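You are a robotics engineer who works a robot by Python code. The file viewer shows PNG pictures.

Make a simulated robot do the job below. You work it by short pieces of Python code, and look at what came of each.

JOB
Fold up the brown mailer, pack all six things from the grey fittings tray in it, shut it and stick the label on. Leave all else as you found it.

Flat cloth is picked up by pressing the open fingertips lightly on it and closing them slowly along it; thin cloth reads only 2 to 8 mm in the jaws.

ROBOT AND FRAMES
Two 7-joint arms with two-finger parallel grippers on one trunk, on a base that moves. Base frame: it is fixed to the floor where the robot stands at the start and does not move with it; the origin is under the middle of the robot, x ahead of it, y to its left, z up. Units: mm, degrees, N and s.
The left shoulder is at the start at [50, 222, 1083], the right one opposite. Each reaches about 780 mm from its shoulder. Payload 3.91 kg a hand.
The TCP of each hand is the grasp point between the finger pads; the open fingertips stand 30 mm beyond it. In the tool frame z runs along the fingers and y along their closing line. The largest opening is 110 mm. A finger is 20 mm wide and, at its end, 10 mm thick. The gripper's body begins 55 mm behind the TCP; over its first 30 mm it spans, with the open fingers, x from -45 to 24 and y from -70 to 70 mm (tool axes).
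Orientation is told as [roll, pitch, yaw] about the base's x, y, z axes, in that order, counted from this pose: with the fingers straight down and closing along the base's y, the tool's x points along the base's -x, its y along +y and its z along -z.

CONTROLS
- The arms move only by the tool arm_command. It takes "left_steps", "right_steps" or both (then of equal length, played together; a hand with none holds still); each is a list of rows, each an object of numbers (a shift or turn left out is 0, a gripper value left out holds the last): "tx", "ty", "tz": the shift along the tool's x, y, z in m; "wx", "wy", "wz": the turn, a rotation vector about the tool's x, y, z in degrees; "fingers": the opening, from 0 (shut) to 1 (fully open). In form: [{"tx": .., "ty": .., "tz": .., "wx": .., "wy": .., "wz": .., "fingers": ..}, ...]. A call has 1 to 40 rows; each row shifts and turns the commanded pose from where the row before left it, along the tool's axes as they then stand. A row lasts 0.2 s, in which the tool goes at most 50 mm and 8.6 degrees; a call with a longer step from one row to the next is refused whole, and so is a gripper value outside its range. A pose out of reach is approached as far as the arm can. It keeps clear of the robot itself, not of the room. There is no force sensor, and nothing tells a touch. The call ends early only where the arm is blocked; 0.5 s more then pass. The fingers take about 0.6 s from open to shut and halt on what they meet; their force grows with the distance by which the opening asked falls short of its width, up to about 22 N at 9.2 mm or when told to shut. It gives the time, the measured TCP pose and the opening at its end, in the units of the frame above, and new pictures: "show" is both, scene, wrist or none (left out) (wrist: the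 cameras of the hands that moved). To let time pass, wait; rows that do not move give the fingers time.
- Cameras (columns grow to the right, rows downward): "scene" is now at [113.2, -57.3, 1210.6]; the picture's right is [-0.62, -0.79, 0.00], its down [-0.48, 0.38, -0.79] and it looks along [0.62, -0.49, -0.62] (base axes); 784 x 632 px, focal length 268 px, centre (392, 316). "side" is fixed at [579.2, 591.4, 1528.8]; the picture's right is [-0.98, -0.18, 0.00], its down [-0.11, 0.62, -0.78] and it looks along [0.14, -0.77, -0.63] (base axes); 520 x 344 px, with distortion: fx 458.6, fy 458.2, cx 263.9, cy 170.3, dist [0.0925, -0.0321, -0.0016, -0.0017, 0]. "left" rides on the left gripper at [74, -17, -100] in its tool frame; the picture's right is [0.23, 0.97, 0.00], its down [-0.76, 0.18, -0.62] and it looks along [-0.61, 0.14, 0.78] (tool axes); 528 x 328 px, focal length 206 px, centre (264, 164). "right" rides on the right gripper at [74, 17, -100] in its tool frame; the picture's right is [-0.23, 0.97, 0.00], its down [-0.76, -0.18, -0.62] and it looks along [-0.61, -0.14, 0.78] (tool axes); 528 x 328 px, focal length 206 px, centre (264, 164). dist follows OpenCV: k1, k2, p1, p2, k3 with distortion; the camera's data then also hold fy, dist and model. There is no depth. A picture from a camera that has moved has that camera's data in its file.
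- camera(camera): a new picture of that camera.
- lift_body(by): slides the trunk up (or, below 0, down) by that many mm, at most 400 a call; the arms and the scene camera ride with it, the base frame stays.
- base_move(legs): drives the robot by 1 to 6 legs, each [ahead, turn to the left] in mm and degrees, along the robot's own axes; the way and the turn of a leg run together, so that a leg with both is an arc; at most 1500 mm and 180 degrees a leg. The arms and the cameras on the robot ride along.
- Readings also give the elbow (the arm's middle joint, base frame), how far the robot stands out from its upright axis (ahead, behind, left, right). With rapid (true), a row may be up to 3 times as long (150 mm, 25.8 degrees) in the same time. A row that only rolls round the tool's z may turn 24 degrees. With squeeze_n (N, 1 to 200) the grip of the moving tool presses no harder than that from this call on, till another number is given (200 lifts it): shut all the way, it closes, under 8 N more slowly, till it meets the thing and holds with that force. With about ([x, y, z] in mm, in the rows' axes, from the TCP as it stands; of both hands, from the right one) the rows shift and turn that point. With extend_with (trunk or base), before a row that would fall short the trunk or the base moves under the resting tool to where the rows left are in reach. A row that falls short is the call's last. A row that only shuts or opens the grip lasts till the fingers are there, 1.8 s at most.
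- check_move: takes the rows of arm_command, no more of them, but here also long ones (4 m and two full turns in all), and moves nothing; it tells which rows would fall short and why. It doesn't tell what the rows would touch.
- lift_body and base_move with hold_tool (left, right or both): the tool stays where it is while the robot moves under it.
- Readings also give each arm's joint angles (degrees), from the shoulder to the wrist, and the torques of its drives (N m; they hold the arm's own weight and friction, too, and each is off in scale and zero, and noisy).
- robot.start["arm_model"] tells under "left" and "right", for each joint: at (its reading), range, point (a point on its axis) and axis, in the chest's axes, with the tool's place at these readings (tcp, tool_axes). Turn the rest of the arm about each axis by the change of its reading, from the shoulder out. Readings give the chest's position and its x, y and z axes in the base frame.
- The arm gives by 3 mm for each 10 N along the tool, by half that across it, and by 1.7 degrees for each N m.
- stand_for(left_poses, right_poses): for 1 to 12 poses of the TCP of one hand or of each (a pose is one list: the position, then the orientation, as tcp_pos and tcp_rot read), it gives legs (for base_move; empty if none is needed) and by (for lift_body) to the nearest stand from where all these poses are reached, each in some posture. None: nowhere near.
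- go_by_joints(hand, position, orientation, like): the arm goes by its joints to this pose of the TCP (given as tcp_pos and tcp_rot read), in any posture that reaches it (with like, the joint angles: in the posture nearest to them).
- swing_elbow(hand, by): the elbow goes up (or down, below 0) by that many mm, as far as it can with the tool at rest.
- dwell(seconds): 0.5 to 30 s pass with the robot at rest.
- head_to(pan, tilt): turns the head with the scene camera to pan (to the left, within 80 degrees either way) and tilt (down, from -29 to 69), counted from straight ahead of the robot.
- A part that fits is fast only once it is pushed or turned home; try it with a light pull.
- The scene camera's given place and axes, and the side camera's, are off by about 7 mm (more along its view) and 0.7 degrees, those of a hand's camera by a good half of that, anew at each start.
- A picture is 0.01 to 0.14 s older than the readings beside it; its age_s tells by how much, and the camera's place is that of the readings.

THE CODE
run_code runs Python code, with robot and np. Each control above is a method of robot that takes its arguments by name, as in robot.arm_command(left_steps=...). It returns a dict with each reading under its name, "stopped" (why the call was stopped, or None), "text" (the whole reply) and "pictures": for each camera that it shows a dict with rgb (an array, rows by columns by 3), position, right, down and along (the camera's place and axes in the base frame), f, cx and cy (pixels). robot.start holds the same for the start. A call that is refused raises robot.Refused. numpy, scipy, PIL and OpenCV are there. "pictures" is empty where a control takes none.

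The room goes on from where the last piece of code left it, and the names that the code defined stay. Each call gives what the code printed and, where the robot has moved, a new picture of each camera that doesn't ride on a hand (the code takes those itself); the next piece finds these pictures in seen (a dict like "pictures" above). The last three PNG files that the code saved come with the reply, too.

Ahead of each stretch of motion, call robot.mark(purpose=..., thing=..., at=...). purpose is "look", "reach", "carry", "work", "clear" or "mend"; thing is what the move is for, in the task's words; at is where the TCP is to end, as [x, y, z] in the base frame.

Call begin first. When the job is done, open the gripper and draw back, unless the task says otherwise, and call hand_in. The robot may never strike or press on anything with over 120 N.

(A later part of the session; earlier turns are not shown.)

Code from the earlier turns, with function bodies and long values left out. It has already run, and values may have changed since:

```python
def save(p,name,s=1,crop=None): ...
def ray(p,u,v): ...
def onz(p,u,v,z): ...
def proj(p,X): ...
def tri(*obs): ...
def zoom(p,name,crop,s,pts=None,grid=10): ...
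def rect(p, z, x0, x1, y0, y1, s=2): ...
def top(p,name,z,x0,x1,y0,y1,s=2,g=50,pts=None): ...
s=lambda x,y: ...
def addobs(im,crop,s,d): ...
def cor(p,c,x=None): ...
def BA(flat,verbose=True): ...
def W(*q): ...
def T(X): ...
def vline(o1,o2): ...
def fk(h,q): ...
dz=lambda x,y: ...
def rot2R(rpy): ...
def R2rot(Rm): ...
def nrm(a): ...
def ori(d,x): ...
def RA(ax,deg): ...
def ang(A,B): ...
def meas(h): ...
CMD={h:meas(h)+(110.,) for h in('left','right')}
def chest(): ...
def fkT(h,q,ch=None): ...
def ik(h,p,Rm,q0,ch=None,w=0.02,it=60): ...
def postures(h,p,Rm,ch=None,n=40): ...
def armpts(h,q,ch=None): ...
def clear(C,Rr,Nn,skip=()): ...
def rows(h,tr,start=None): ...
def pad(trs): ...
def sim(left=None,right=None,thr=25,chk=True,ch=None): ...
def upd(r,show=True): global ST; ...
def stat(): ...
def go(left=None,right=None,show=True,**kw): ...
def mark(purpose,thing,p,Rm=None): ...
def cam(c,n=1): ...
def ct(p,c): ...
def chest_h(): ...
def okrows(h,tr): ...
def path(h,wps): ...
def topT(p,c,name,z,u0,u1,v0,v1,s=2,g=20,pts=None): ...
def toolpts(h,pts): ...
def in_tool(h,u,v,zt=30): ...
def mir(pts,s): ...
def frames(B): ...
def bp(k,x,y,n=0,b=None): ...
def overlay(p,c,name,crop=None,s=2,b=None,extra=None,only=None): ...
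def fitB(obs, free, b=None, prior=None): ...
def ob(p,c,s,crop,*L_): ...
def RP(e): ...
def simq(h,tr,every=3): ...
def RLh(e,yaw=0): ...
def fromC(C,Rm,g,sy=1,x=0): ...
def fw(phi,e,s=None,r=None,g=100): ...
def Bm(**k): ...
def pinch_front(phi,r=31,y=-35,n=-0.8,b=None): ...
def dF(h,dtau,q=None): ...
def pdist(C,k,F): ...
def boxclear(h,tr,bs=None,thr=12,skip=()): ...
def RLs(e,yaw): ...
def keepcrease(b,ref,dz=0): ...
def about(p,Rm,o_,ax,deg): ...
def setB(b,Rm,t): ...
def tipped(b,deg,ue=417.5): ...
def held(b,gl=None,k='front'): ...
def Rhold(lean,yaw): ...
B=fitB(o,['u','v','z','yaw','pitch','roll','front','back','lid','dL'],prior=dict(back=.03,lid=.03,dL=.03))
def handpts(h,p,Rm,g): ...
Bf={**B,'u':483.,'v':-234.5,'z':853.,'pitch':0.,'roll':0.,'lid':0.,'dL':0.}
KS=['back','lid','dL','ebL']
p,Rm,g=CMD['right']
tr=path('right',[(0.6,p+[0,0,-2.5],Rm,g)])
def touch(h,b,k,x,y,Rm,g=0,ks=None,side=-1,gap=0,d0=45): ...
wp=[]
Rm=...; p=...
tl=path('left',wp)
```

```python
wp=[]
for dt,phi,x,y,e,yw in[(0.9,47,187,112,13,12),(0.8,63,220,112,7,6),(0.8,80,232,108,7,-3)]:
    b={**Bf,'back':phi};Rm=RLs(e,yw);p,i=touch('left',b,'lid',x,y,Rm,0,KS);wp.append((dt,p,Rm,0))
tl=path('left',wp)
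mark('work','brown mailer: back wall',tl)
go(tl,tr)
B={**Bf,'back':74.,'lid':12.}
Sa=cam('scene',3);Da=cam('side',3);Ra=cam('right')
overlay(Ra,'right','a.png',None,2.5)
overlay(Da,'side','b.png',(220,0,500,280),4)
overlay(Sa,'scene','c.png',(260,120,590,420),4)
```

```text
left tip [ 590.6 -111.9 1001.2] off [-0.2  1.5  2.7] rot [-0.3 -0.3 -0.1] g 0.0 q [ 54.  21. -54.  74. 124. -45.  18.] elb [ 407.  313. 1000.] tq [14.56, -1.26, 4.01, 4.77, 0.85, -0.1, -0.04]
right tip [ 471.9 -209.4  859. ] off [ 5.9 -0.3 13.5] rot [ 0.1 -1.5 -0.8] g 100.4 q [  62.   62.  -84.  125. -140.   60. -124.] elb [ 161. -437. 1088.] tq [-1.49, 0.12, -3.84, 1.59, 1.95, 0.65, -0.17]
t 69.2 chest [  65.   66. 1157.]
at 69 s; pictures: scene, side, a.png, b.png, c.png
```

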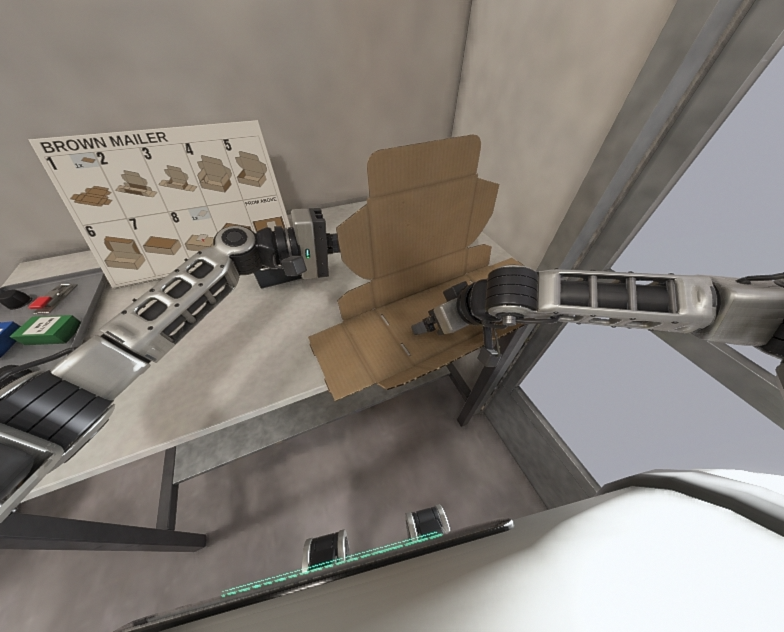

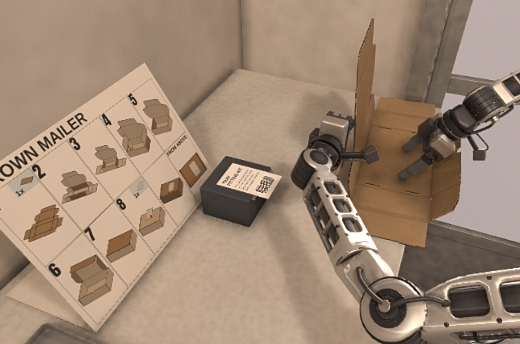

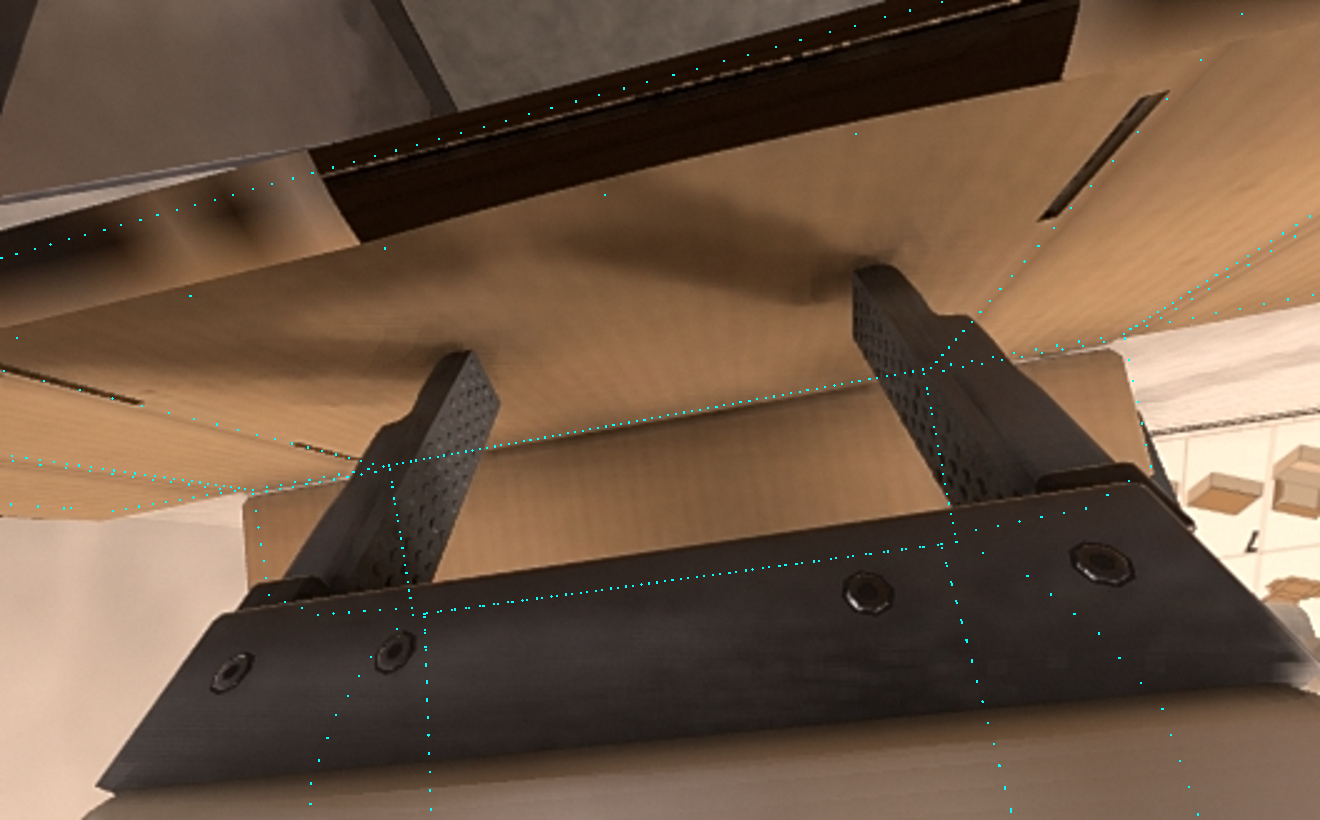

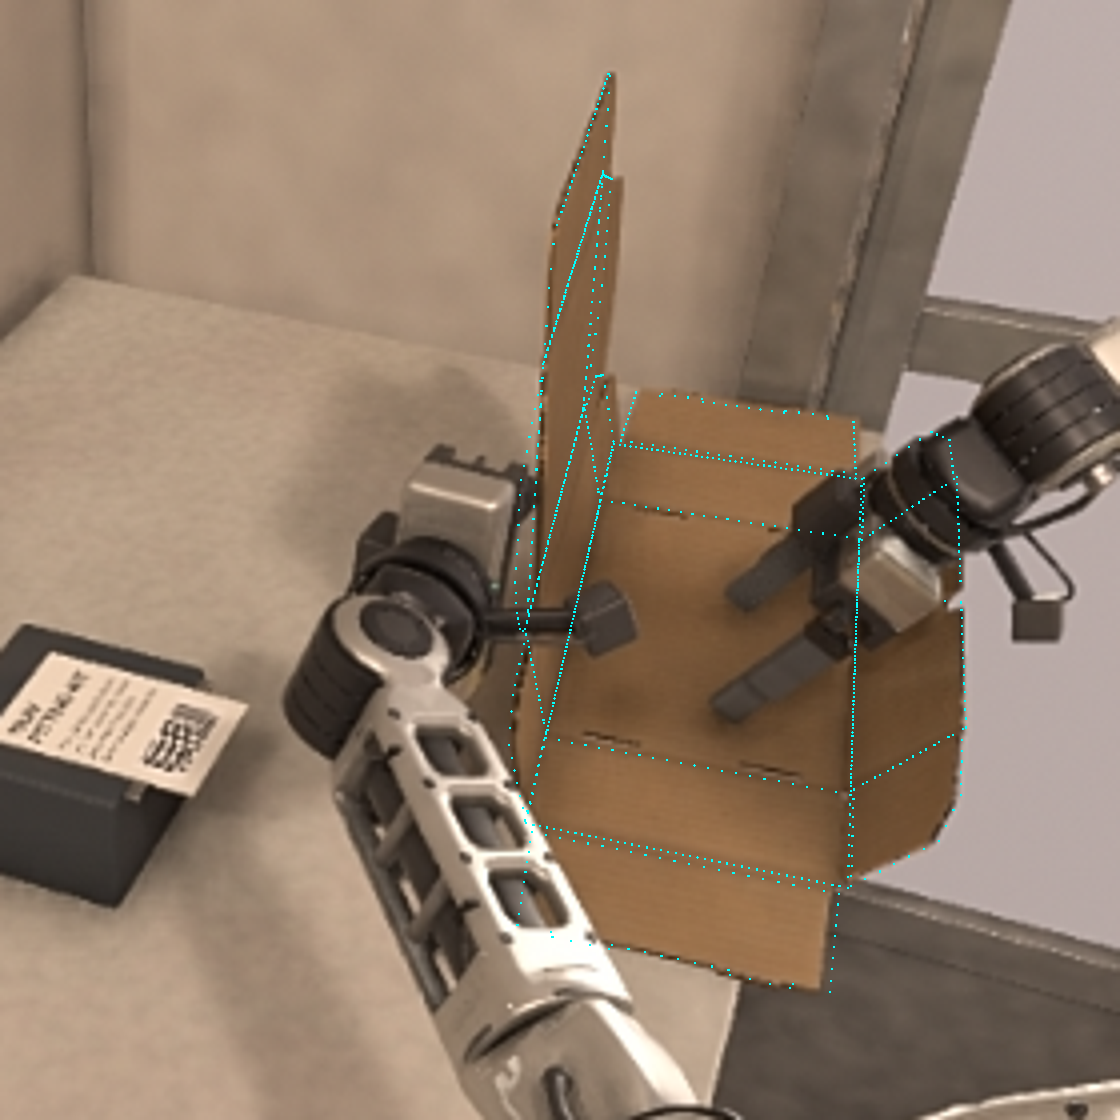

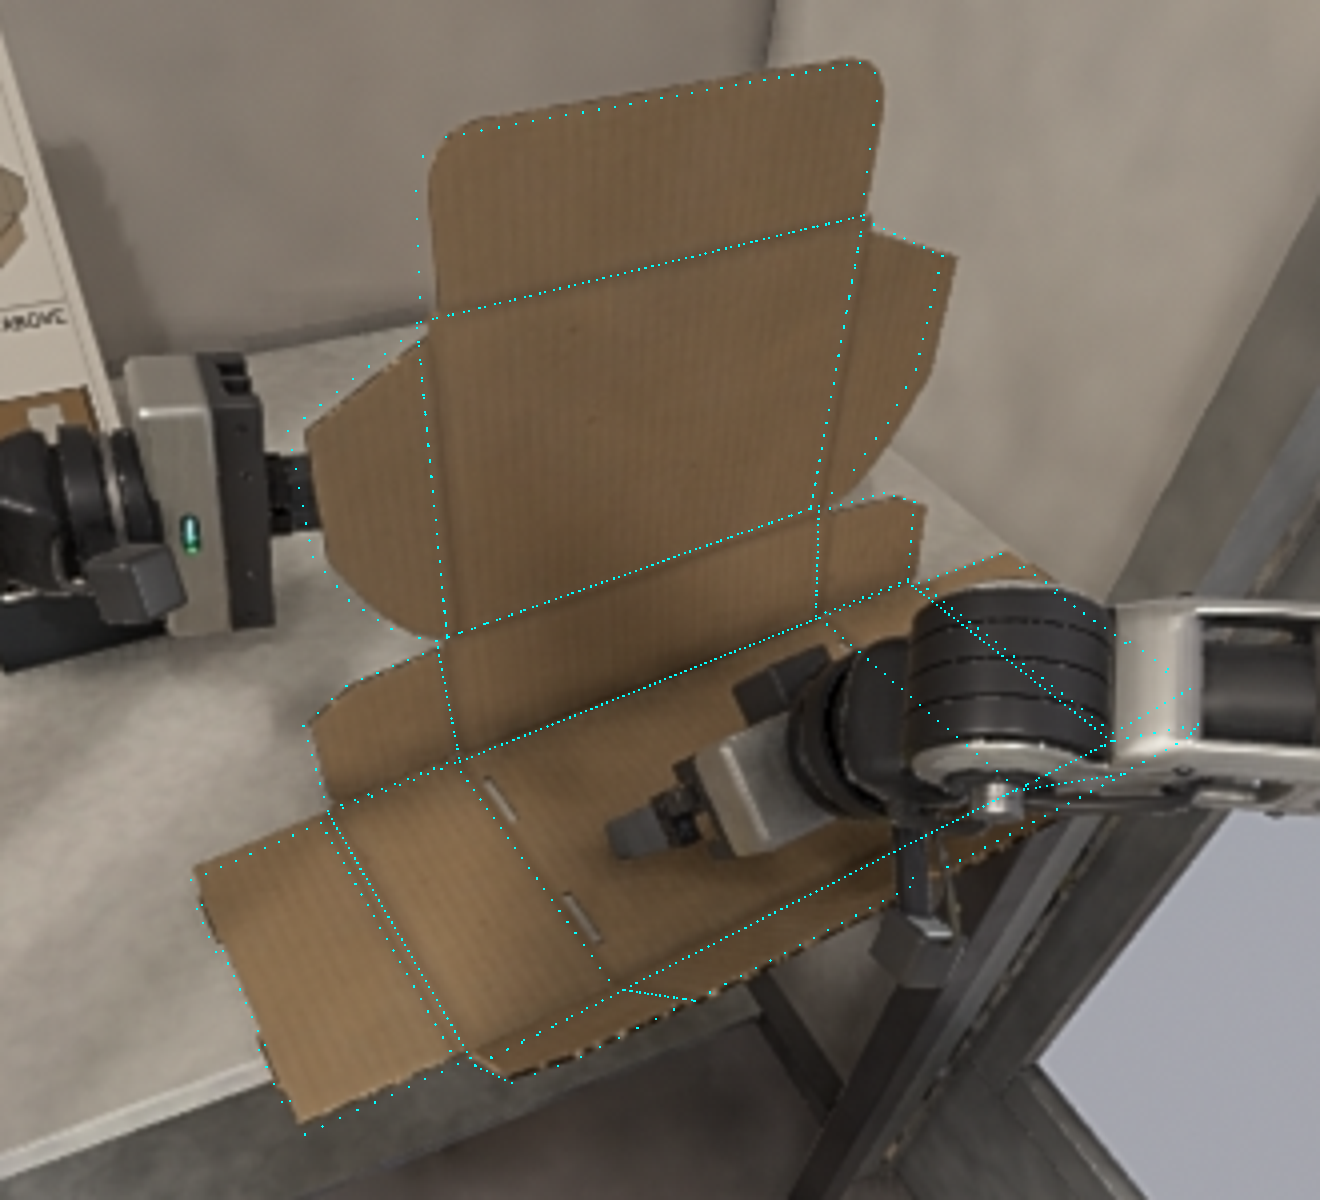

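```python
o=ob(Sa,'scene',4,(260,120),(300,1124,'inL',-75,278),(193,868,'inL',75,278),(510,1078,'efL',-136,202),(1015,552,'inR',75,-278),(959,259,'dR',284,-180),(305,430,'dL',284,180),(445,640,'back',155.5,120),(825,505,'back',155.5,-120),(305,727,'ebL',136,202),(928,505,'ebR',136,-202))
o+=ob(Da,'side',4,(220,0),(821,990,'inL',-75,278),(935,842,'efL',-136,202),(637,389,'inR',75,-278),(858,417,'inR',-75,-278),(622,178,'dR',284,-180))
B=fitB(o,['u','v','yaw','front','back','lid','dL'],prior=dict(dL=.1))
Bf={**B,'lid':0.,'dL':0.}
for a in(115,125,130,135,140):boxclear('right',[(meas('right')[0],meas('right')[1],100)],{**Bf,'back':a},skip=['base','front'],thr=5)
wp=[]
for dt,phi,lid,k,x,y,e,yw in[(0.8,92,8,'lid',205,100,14,-12),(0.9,106,0,'back',150,85,26,-20),(0.7,120,0,'back',143,75,36,-20),(0.8,135,-6,'back',141,70,42,-16)]:
    b={**Bf,'back':phi,'lid':lid};Rm=RLs(e,yw);p,i=touch('left',b,k,x,y,Rm,0,KS);print(phi,p.round(0),i);wp.append((dt,p,Rm,0));boxclear('left',[(p,Rm,0)],b)
tl=path('left',wp);simq('left',tl,4);sim(left=tl)
```

```text
{'u': 484.3, 'v': -236.2, 'yaw': 5.8, 'front': 49.8, 'back': 78.9, 'lid': 6.9, 'dL': 4.5} res [0.6 0.8 0.3 2.1 0.5 0.8 2.2 1.3 1.2 0.6 0.5 0.4 0.8 1.2 0.5]
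right vs box {}
right vs box {}
right vs box {('tuck', 'wrist'): (-10.7, 0)}
right vs box {('lid', 'body'): (-8.0, 0), ('lid', 'flange'): (-14.6, 0), ('lid', 'wrist'): (1.1, 0), ('tuck', 'flange'): (-14.1, 0), ('tuck', 'wrist'): (-35.5, 0)}
right vs box {('lid', 'body'): (-5.7, 0), ('lid', 'flange'): (-34.4, 0), ('lid', 'wrist'): (-1.8, 0), ('tuck', 'flange'): (-33.8, 0), ('tuck', 'wrist'): (-51.5, 0)}
92 [ 556. -128.  977.] (10, 'lid')
left vs box {('lid', 'finger'): (3.0, 0), ('dL', 'finger'): (6.6, 0)}
106 [ 548. -144.  921.] (8, 'back')
left vs box {('back', 'finger'): (2.8, 0), ('lid', 'finger'): (3.5, 0)}
120 [ 536. -156.  911.] (8, 'back')
left vs box {('back', 'finger'): (2.7, 0), ('lid', 'finger'): (5.5, 0)}
135 [ 524. -162.  901.] (8, 'back')
left vs box {('back', 'finger'): (2.8, 0), ('lid', 'finger'): (8.0, 0)}
0 [ 584. -116.  996.] [ 54.  20. -55.  73. 123. -46.  19.] elb [ 408.  314. 1000.] 0.0
4 [ 554. -132.  966.] [ 59.  17. -60.  68. 121. -55.  18.] elb [ 419.  293. 1015.] 0.0
8 [ 547. -146.  919.] [ 63.  10. -67.  58. 117. -61.  17.] elb [ 427.  257. 1031.] 0.0
12 [ 533. -158.  908.] [ 68.  10. -74.  63. 109. -58.  29.] elb [ 435.  249. 1051.] 0.0
15 [ 524. -162.  901.] [ 70.  10. -78.  68. 104. -55.  39.] elb [ 438.  252. 1058.] 0.0
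n 16 near {} hands (np.float64(67.3), 'finger', 'finger', 15)
left q [ 70.  10. -78.  68. 104. -55.  39.] elbow [ 438.  252. 1058.] max step 15 3.5
every row is in reach
at 69 s; pictures: scene, side
```

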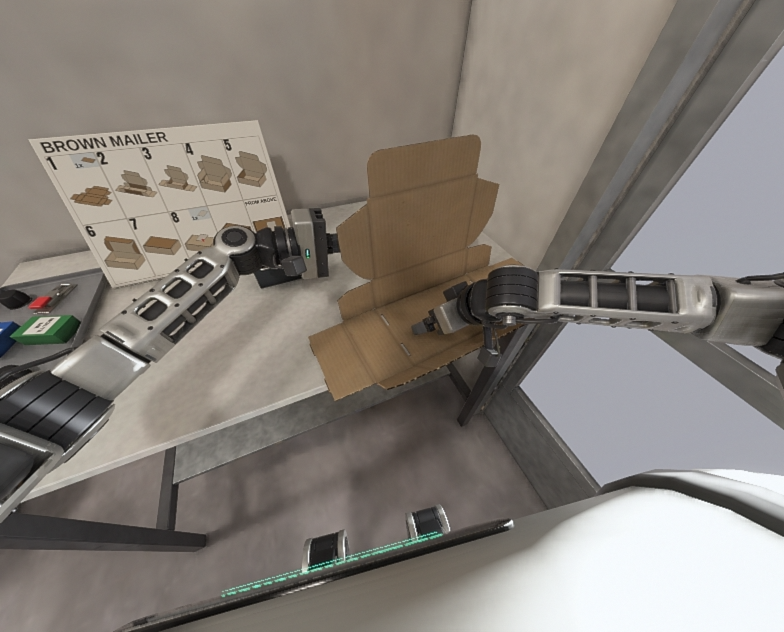

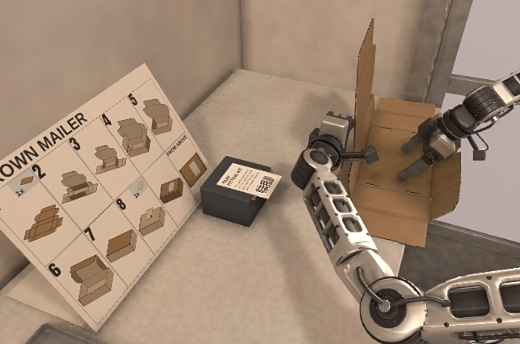

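```python
tl=path('left',wp[:3])
mark('work','brown mailer: back wall',tl)
go(left=tl)
B={**Bf,'back':120.}
Sa=cam('scene',3);Da=cam('side',3);La=cam('left')
overlay(La,'left','a.png',None,2.5)
overlay(Da,'side','b.png',(240,0,520,280),4)
overlay(Sa,'scene','c.png',(280,150,610,450),4)
```

```text
left tip [ 537.4 -155.2  912.1] off [1.3 0.3 1.5] rot [-0.1 -0.4 -0.2] g 0.0 q [ 68.  10. -74.  61. 112. -59.  25.] elb [ 437.  249. 1051.] tq [15.19, -3.06, 4.08, 3.63, 1.1, 0.19, -0.01]
right tip [ 471.9 -209.4  859. ] off [ 5.9 -0.3 13.5] rot [ 0.1 -1.5 -0.8] g 100.4 q [  62.   62.  -84.  125. -140.   60. -124.] elb [ 161. -437. 1088.] tq [-1.68, 0.1, -3.78, 1.4, 1.97, 0.54, -0.24]
t 72.0 chest [  65.   65. 1161.]
at 72 s; pictures: scene, side, a.png, b.png, c.png
```

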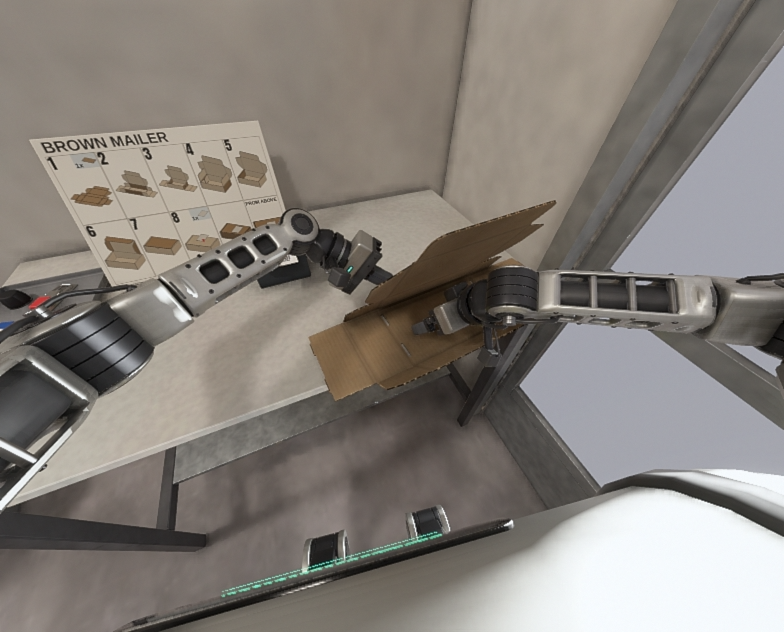

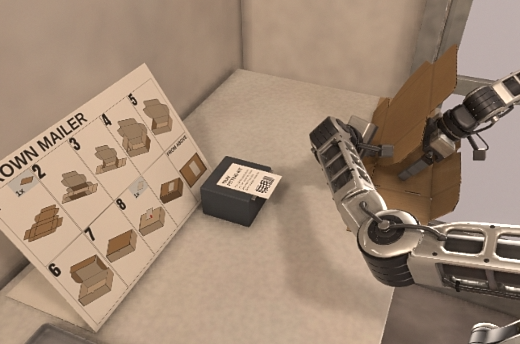

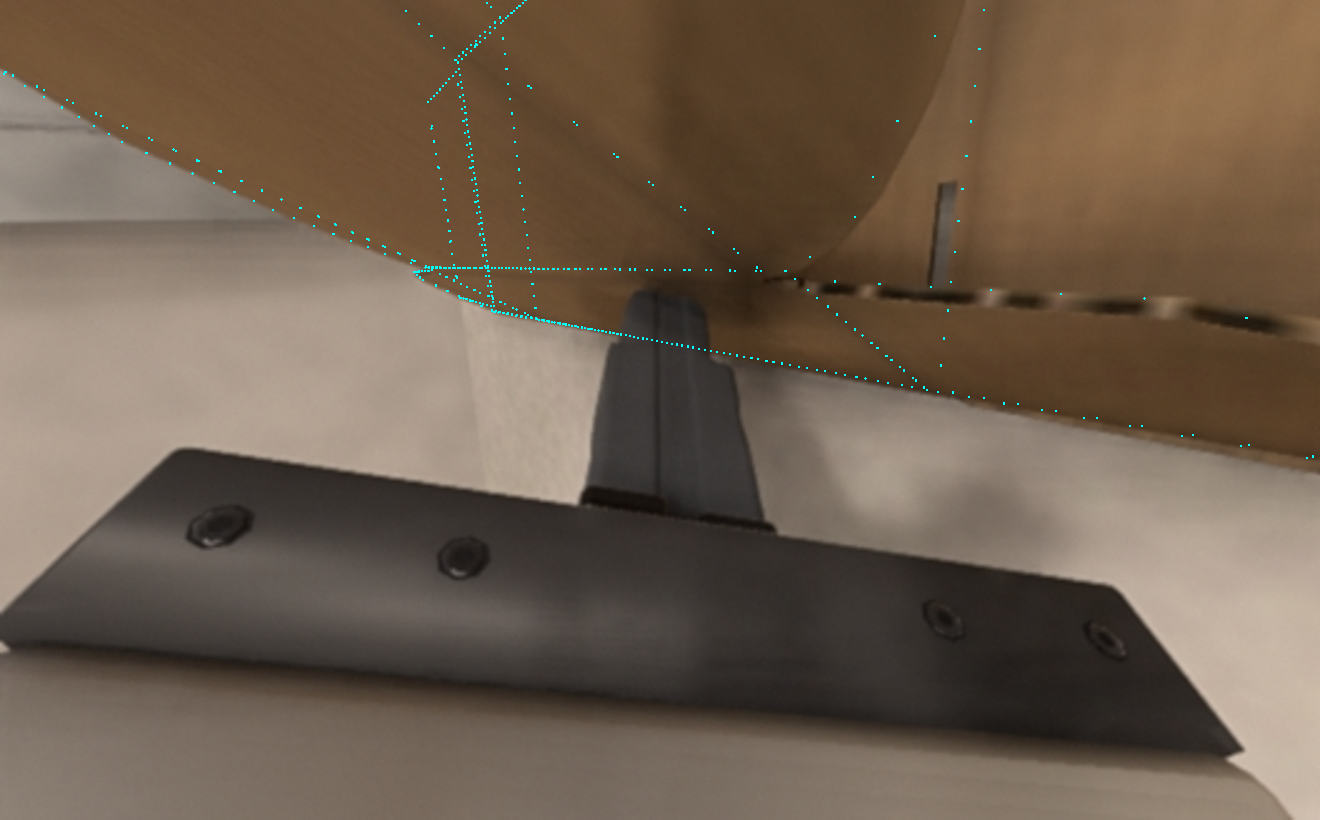

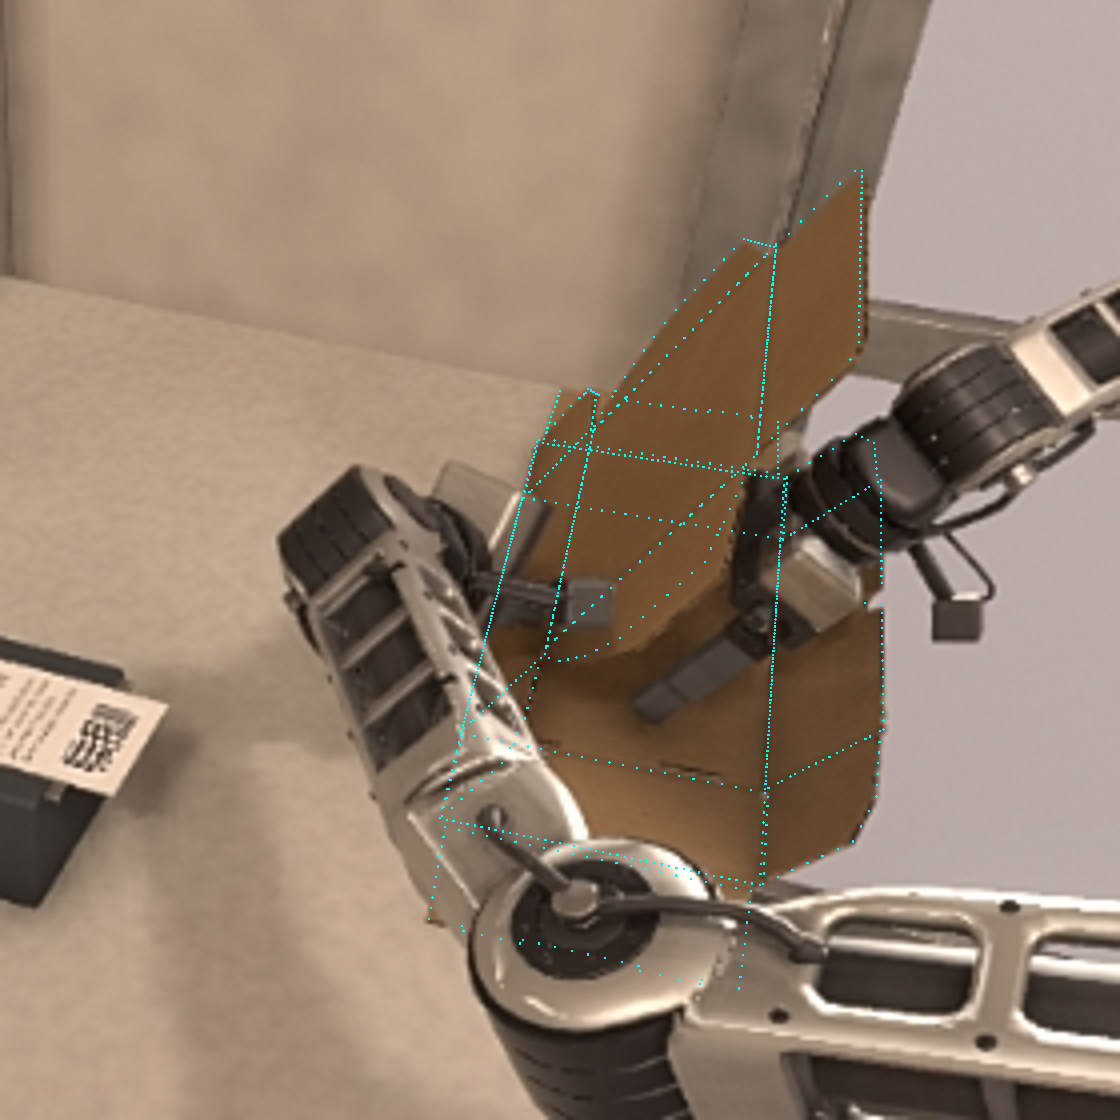

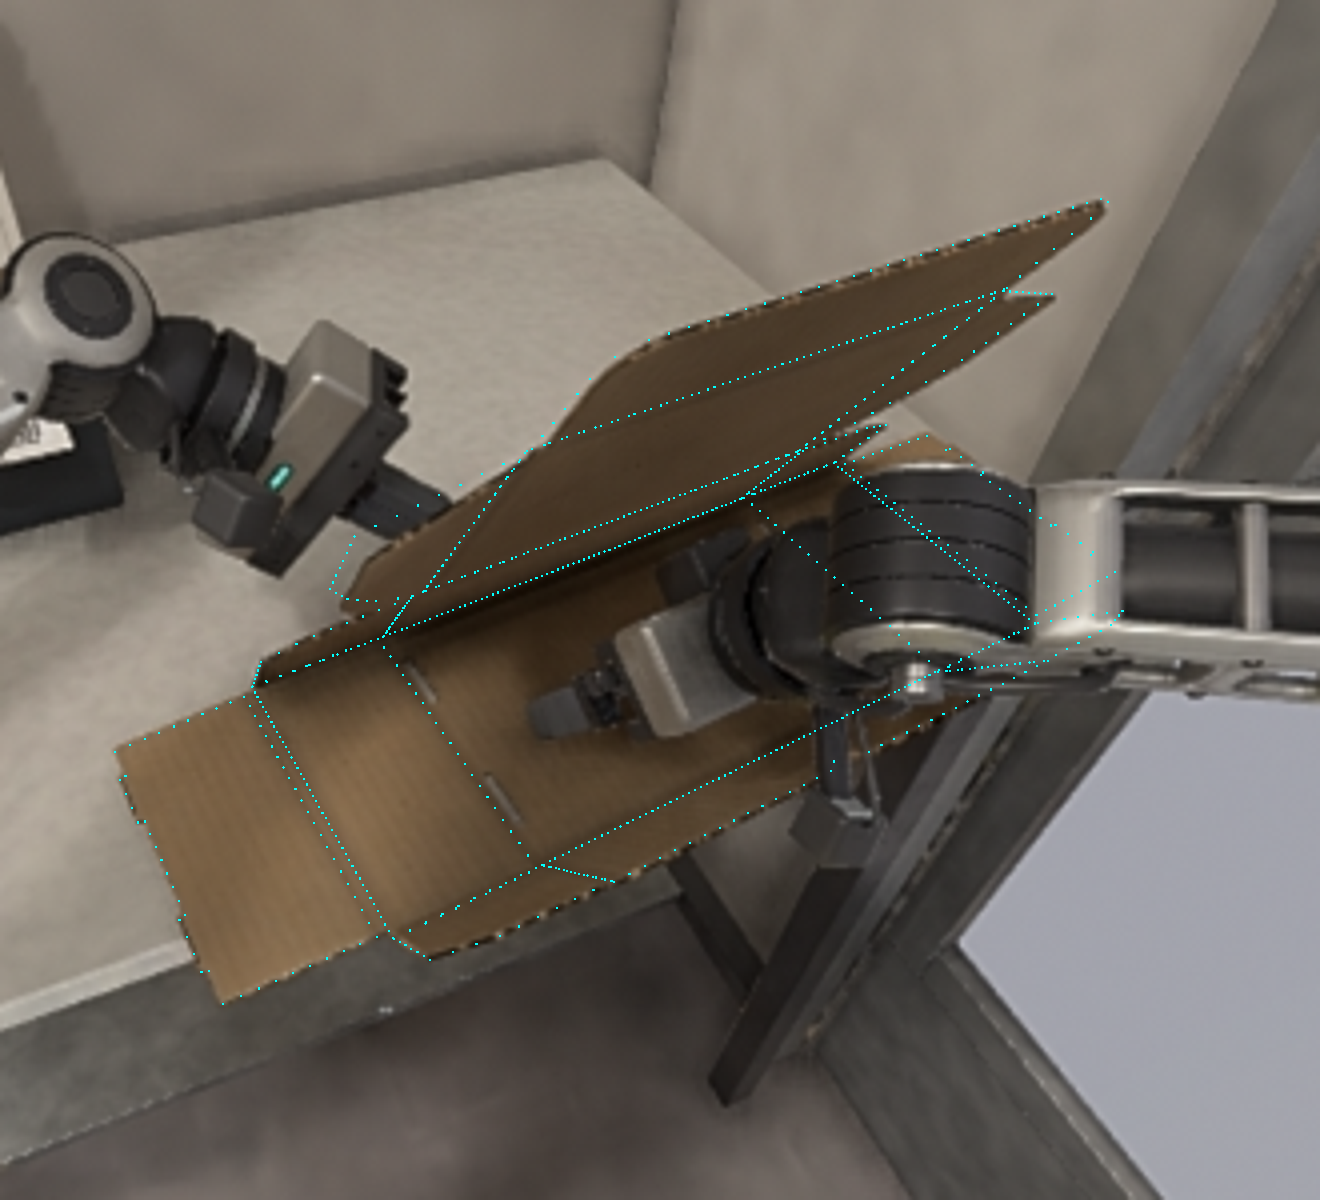

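```python
b={**Bf,'back':138.,'lid':-8.};Rm=RLs(43,-15);p,i=touch('left',b,'back',141,70,Rm,0,KS);print(p,i)
tl=path('left',[(1.0,p,Rm,0)])
mark('work','brown mailer: back wall',tl)
go(left=tl)
B=dict(b)
Sa=cam('scene',3);Da=cam('side',3);La=cam('left')
overlay(La,'left','a.png',None,2.5)
overlay(Da,'side','b.png',(240,0,520,280),4)
overlay(Sa,'scene','c.png',(280,150,610,450),4)
```

```text
[ 521.53 -162.08  899.54] (8, 'back')
left tip [ 523.5 -157.9  902. ] off [1.9 4.2 2.5] rot [-0.2 -0.6  0.3] g 0.0 q [ 71.  11. -80.  70. 103. -53.  42.] elb [ 440.  258. 1063.] tq [13.49, -4.88, 4.15, 4.89, 1.24, 0.29, 0.17]
right tip [ 471.9 -209.4  859. ] off [ 5.9 -0.3 13.5] rot [ 0.1 -1.5 -0.8] g 100.4 q [  62.   62.  -84.  125. -140.   60. -124.] elb [ 161. -437. 1088.] tq [-1.11, 0.29, -3.79, 1.7, 2.14, 0.43, -0.26]
t 73.4 chest [  65.   65. 1161.]
at 73 s; pictures: scene, side, a.png, b.png, c.png
```

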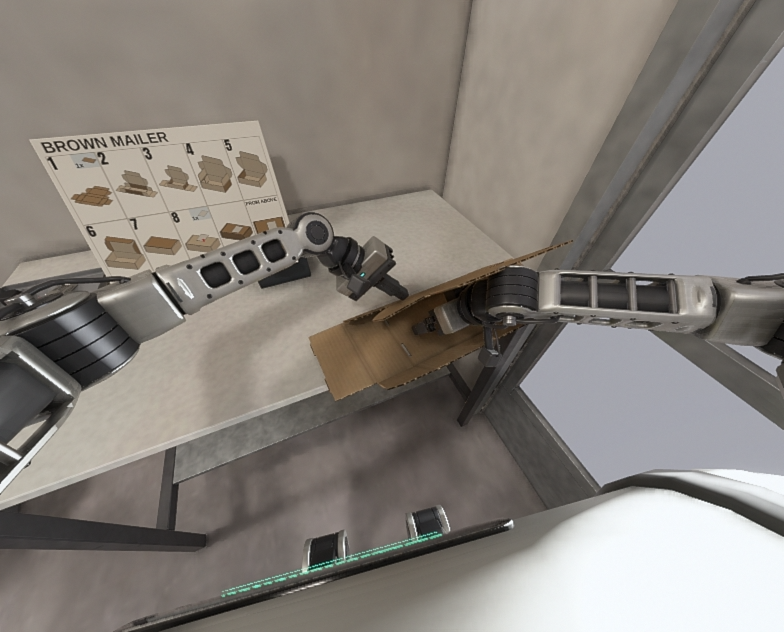

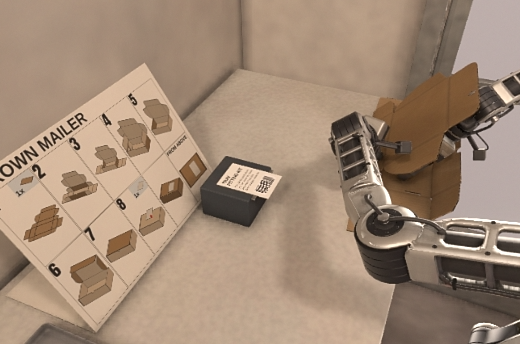

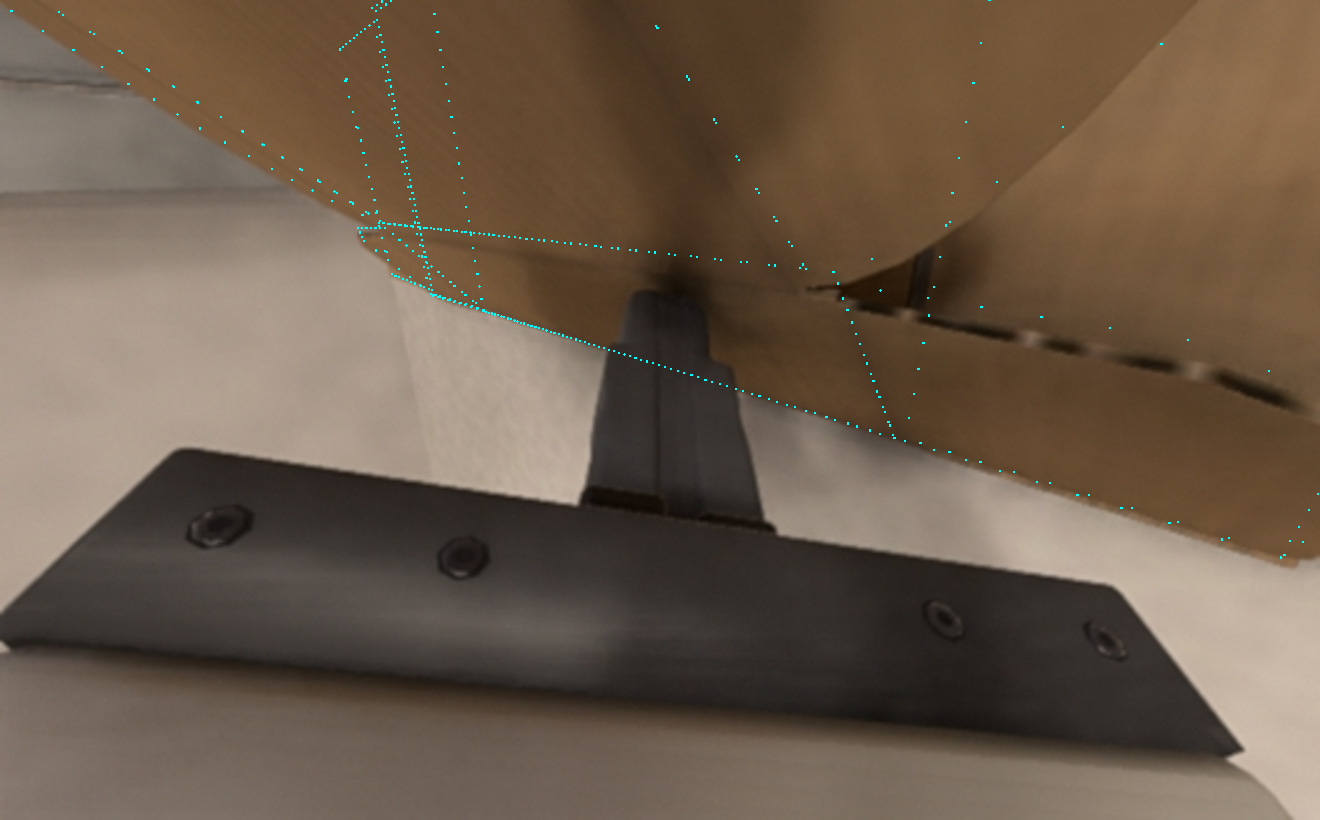

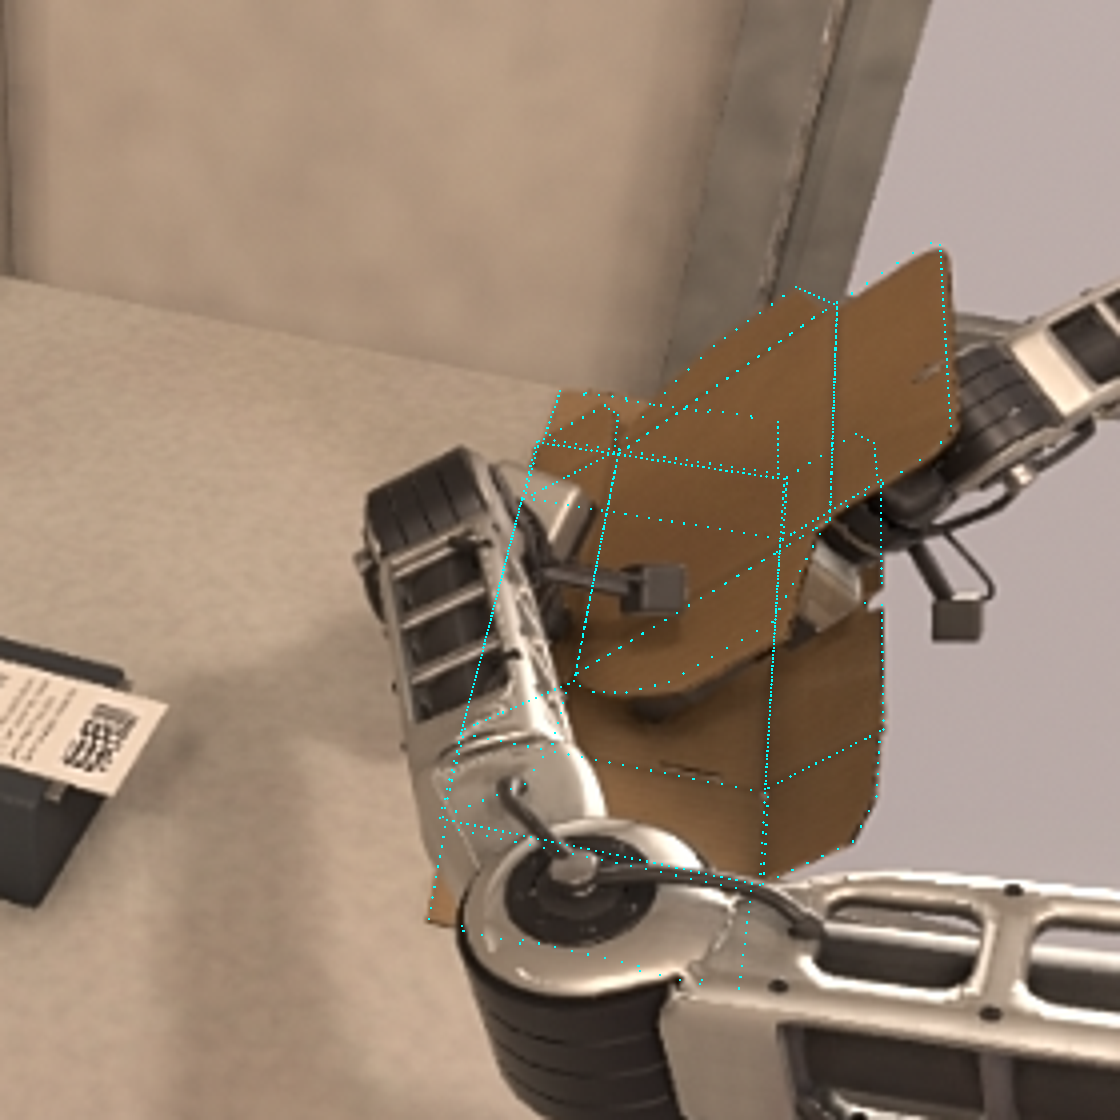

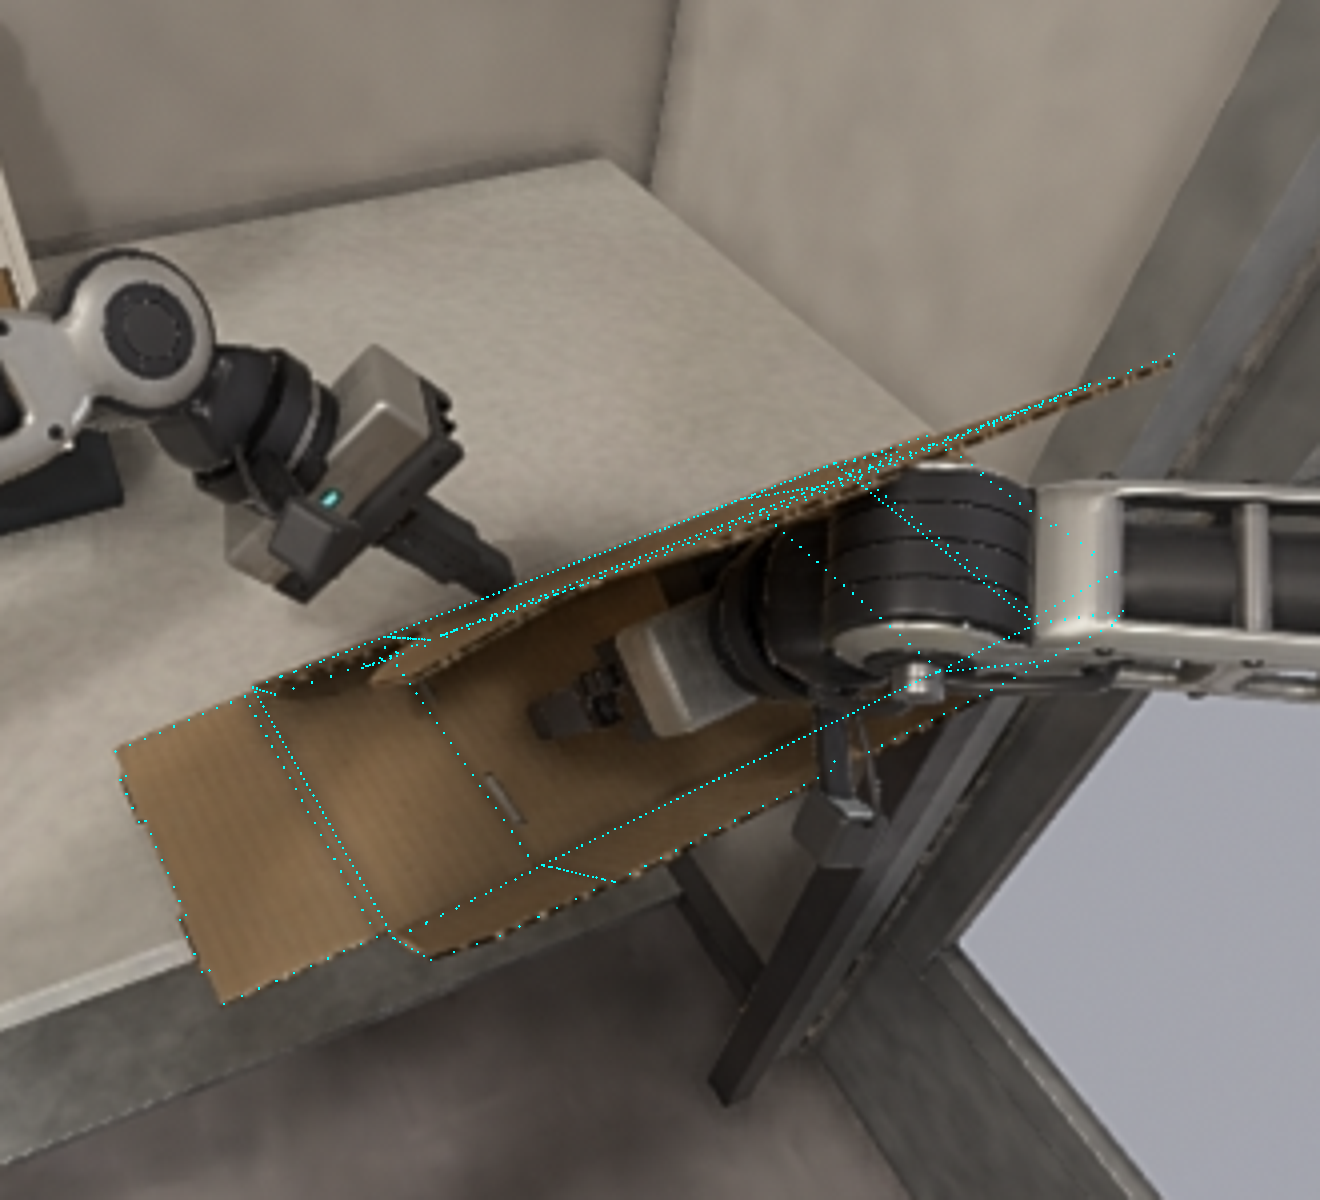

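```python
r=robot.dwell(seconds=2);upd(r)
wp=[]
for dt,phi,k,x,y,e,yw in[(0.6,115,'back',143,78,36,-18),(0.6,92,'back',145,90,30,-16),(0.6,66,'back',150,112,26,-10)]:
    b={**Bf,'back':phi};Rm=RLs(e,yw);p,i=touch('left',b,k,x,y,Rm,0,KS);print(phi,p.round(0),i);wp.append((dt,p,Rm,0))
tl=path('left',wp);sim(left=tl,chk=False)
mark('clear','brown mailer: back wall',tl)
go(left=tl)
B={**Bf,'back':85.}
Sa=cam('scene',3);Da=cam('side',3);La=cam('left')
overlay(La,'left','a.png',None,2.5)
overlay(Da,'side','b.png',(240,0,520,280),4)
overlay(Sa,'scene','c.png',(280,120,610,420),4)
```

```text
left tip [ 523.4 -158.   902. ] off [1.8 4.1 2.5] rot [-0.2 -0.6  0.3] g 0.0 q [ 71.  11. -80.  70. 103. -53.  42.] elb [ 440.  258. 1063.] tq [13.54, -5.0, 4.49, 4.78, 1.3, 0.25, 0.06]
right tip [ 471.8 -209.4  859. ] off [ 5.8 -0.3 13.5] rot [ 0.1 -1.5 -0.8] g 100.4 q [  62.   62.  -84.  125. -140.   60. -124.] elb [ 161. -437. 1088.] tq [-1.05, 0.24, -3.64, 1.68, 2.1, 0.49, -0.26]
t 75.4 chest [  65.   65. 1161.]
115 [ 541. -152.  913.] (8, 'back')
92 [ 566. -137.  916.] (10, 'back')
66 [ 596. -112.  909.] (14, 'dL')
n 9 near {('left', 'label', 'body'): (np.float64(22.1), 8)} hands (np.float64(69.8), 'finger', 'finger', 0)
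left q [ 61.  15. -65.  57. 118. -55.  16.] elbow [ 424.  283. 1028.] max step 16 3.0
left tip [ 596.9 -114.2  909.3] off [ 0.7 -1.8  0.5] rot [-0.2 -0.1 -0. ] g 0.0 q [ 61.  15. -64.  57. 117. -56.  16.] elb [ 425.  280. 1023.] tq [16.65, -1.01, 4.37, 3.55, 0.83, 0.11, 0.04]
right tip [ 471.8 -209.2  859.1] off [ 5.8 -0.2 13.6] rot [ 0.1 -1.8 -0.6] g 100.4 q [  62.   62.  -84.  125. -140.   60. -124.] elb [ 161. -437. 1088.] tq [-1.08, 0.49, -3.66, 1.52, 2.02, 0.74, -0.22]
t 78.2 chest [  65.   65. 1161.]
at 78 s; pictures: scene, side, a.png, b.png, c.png
```

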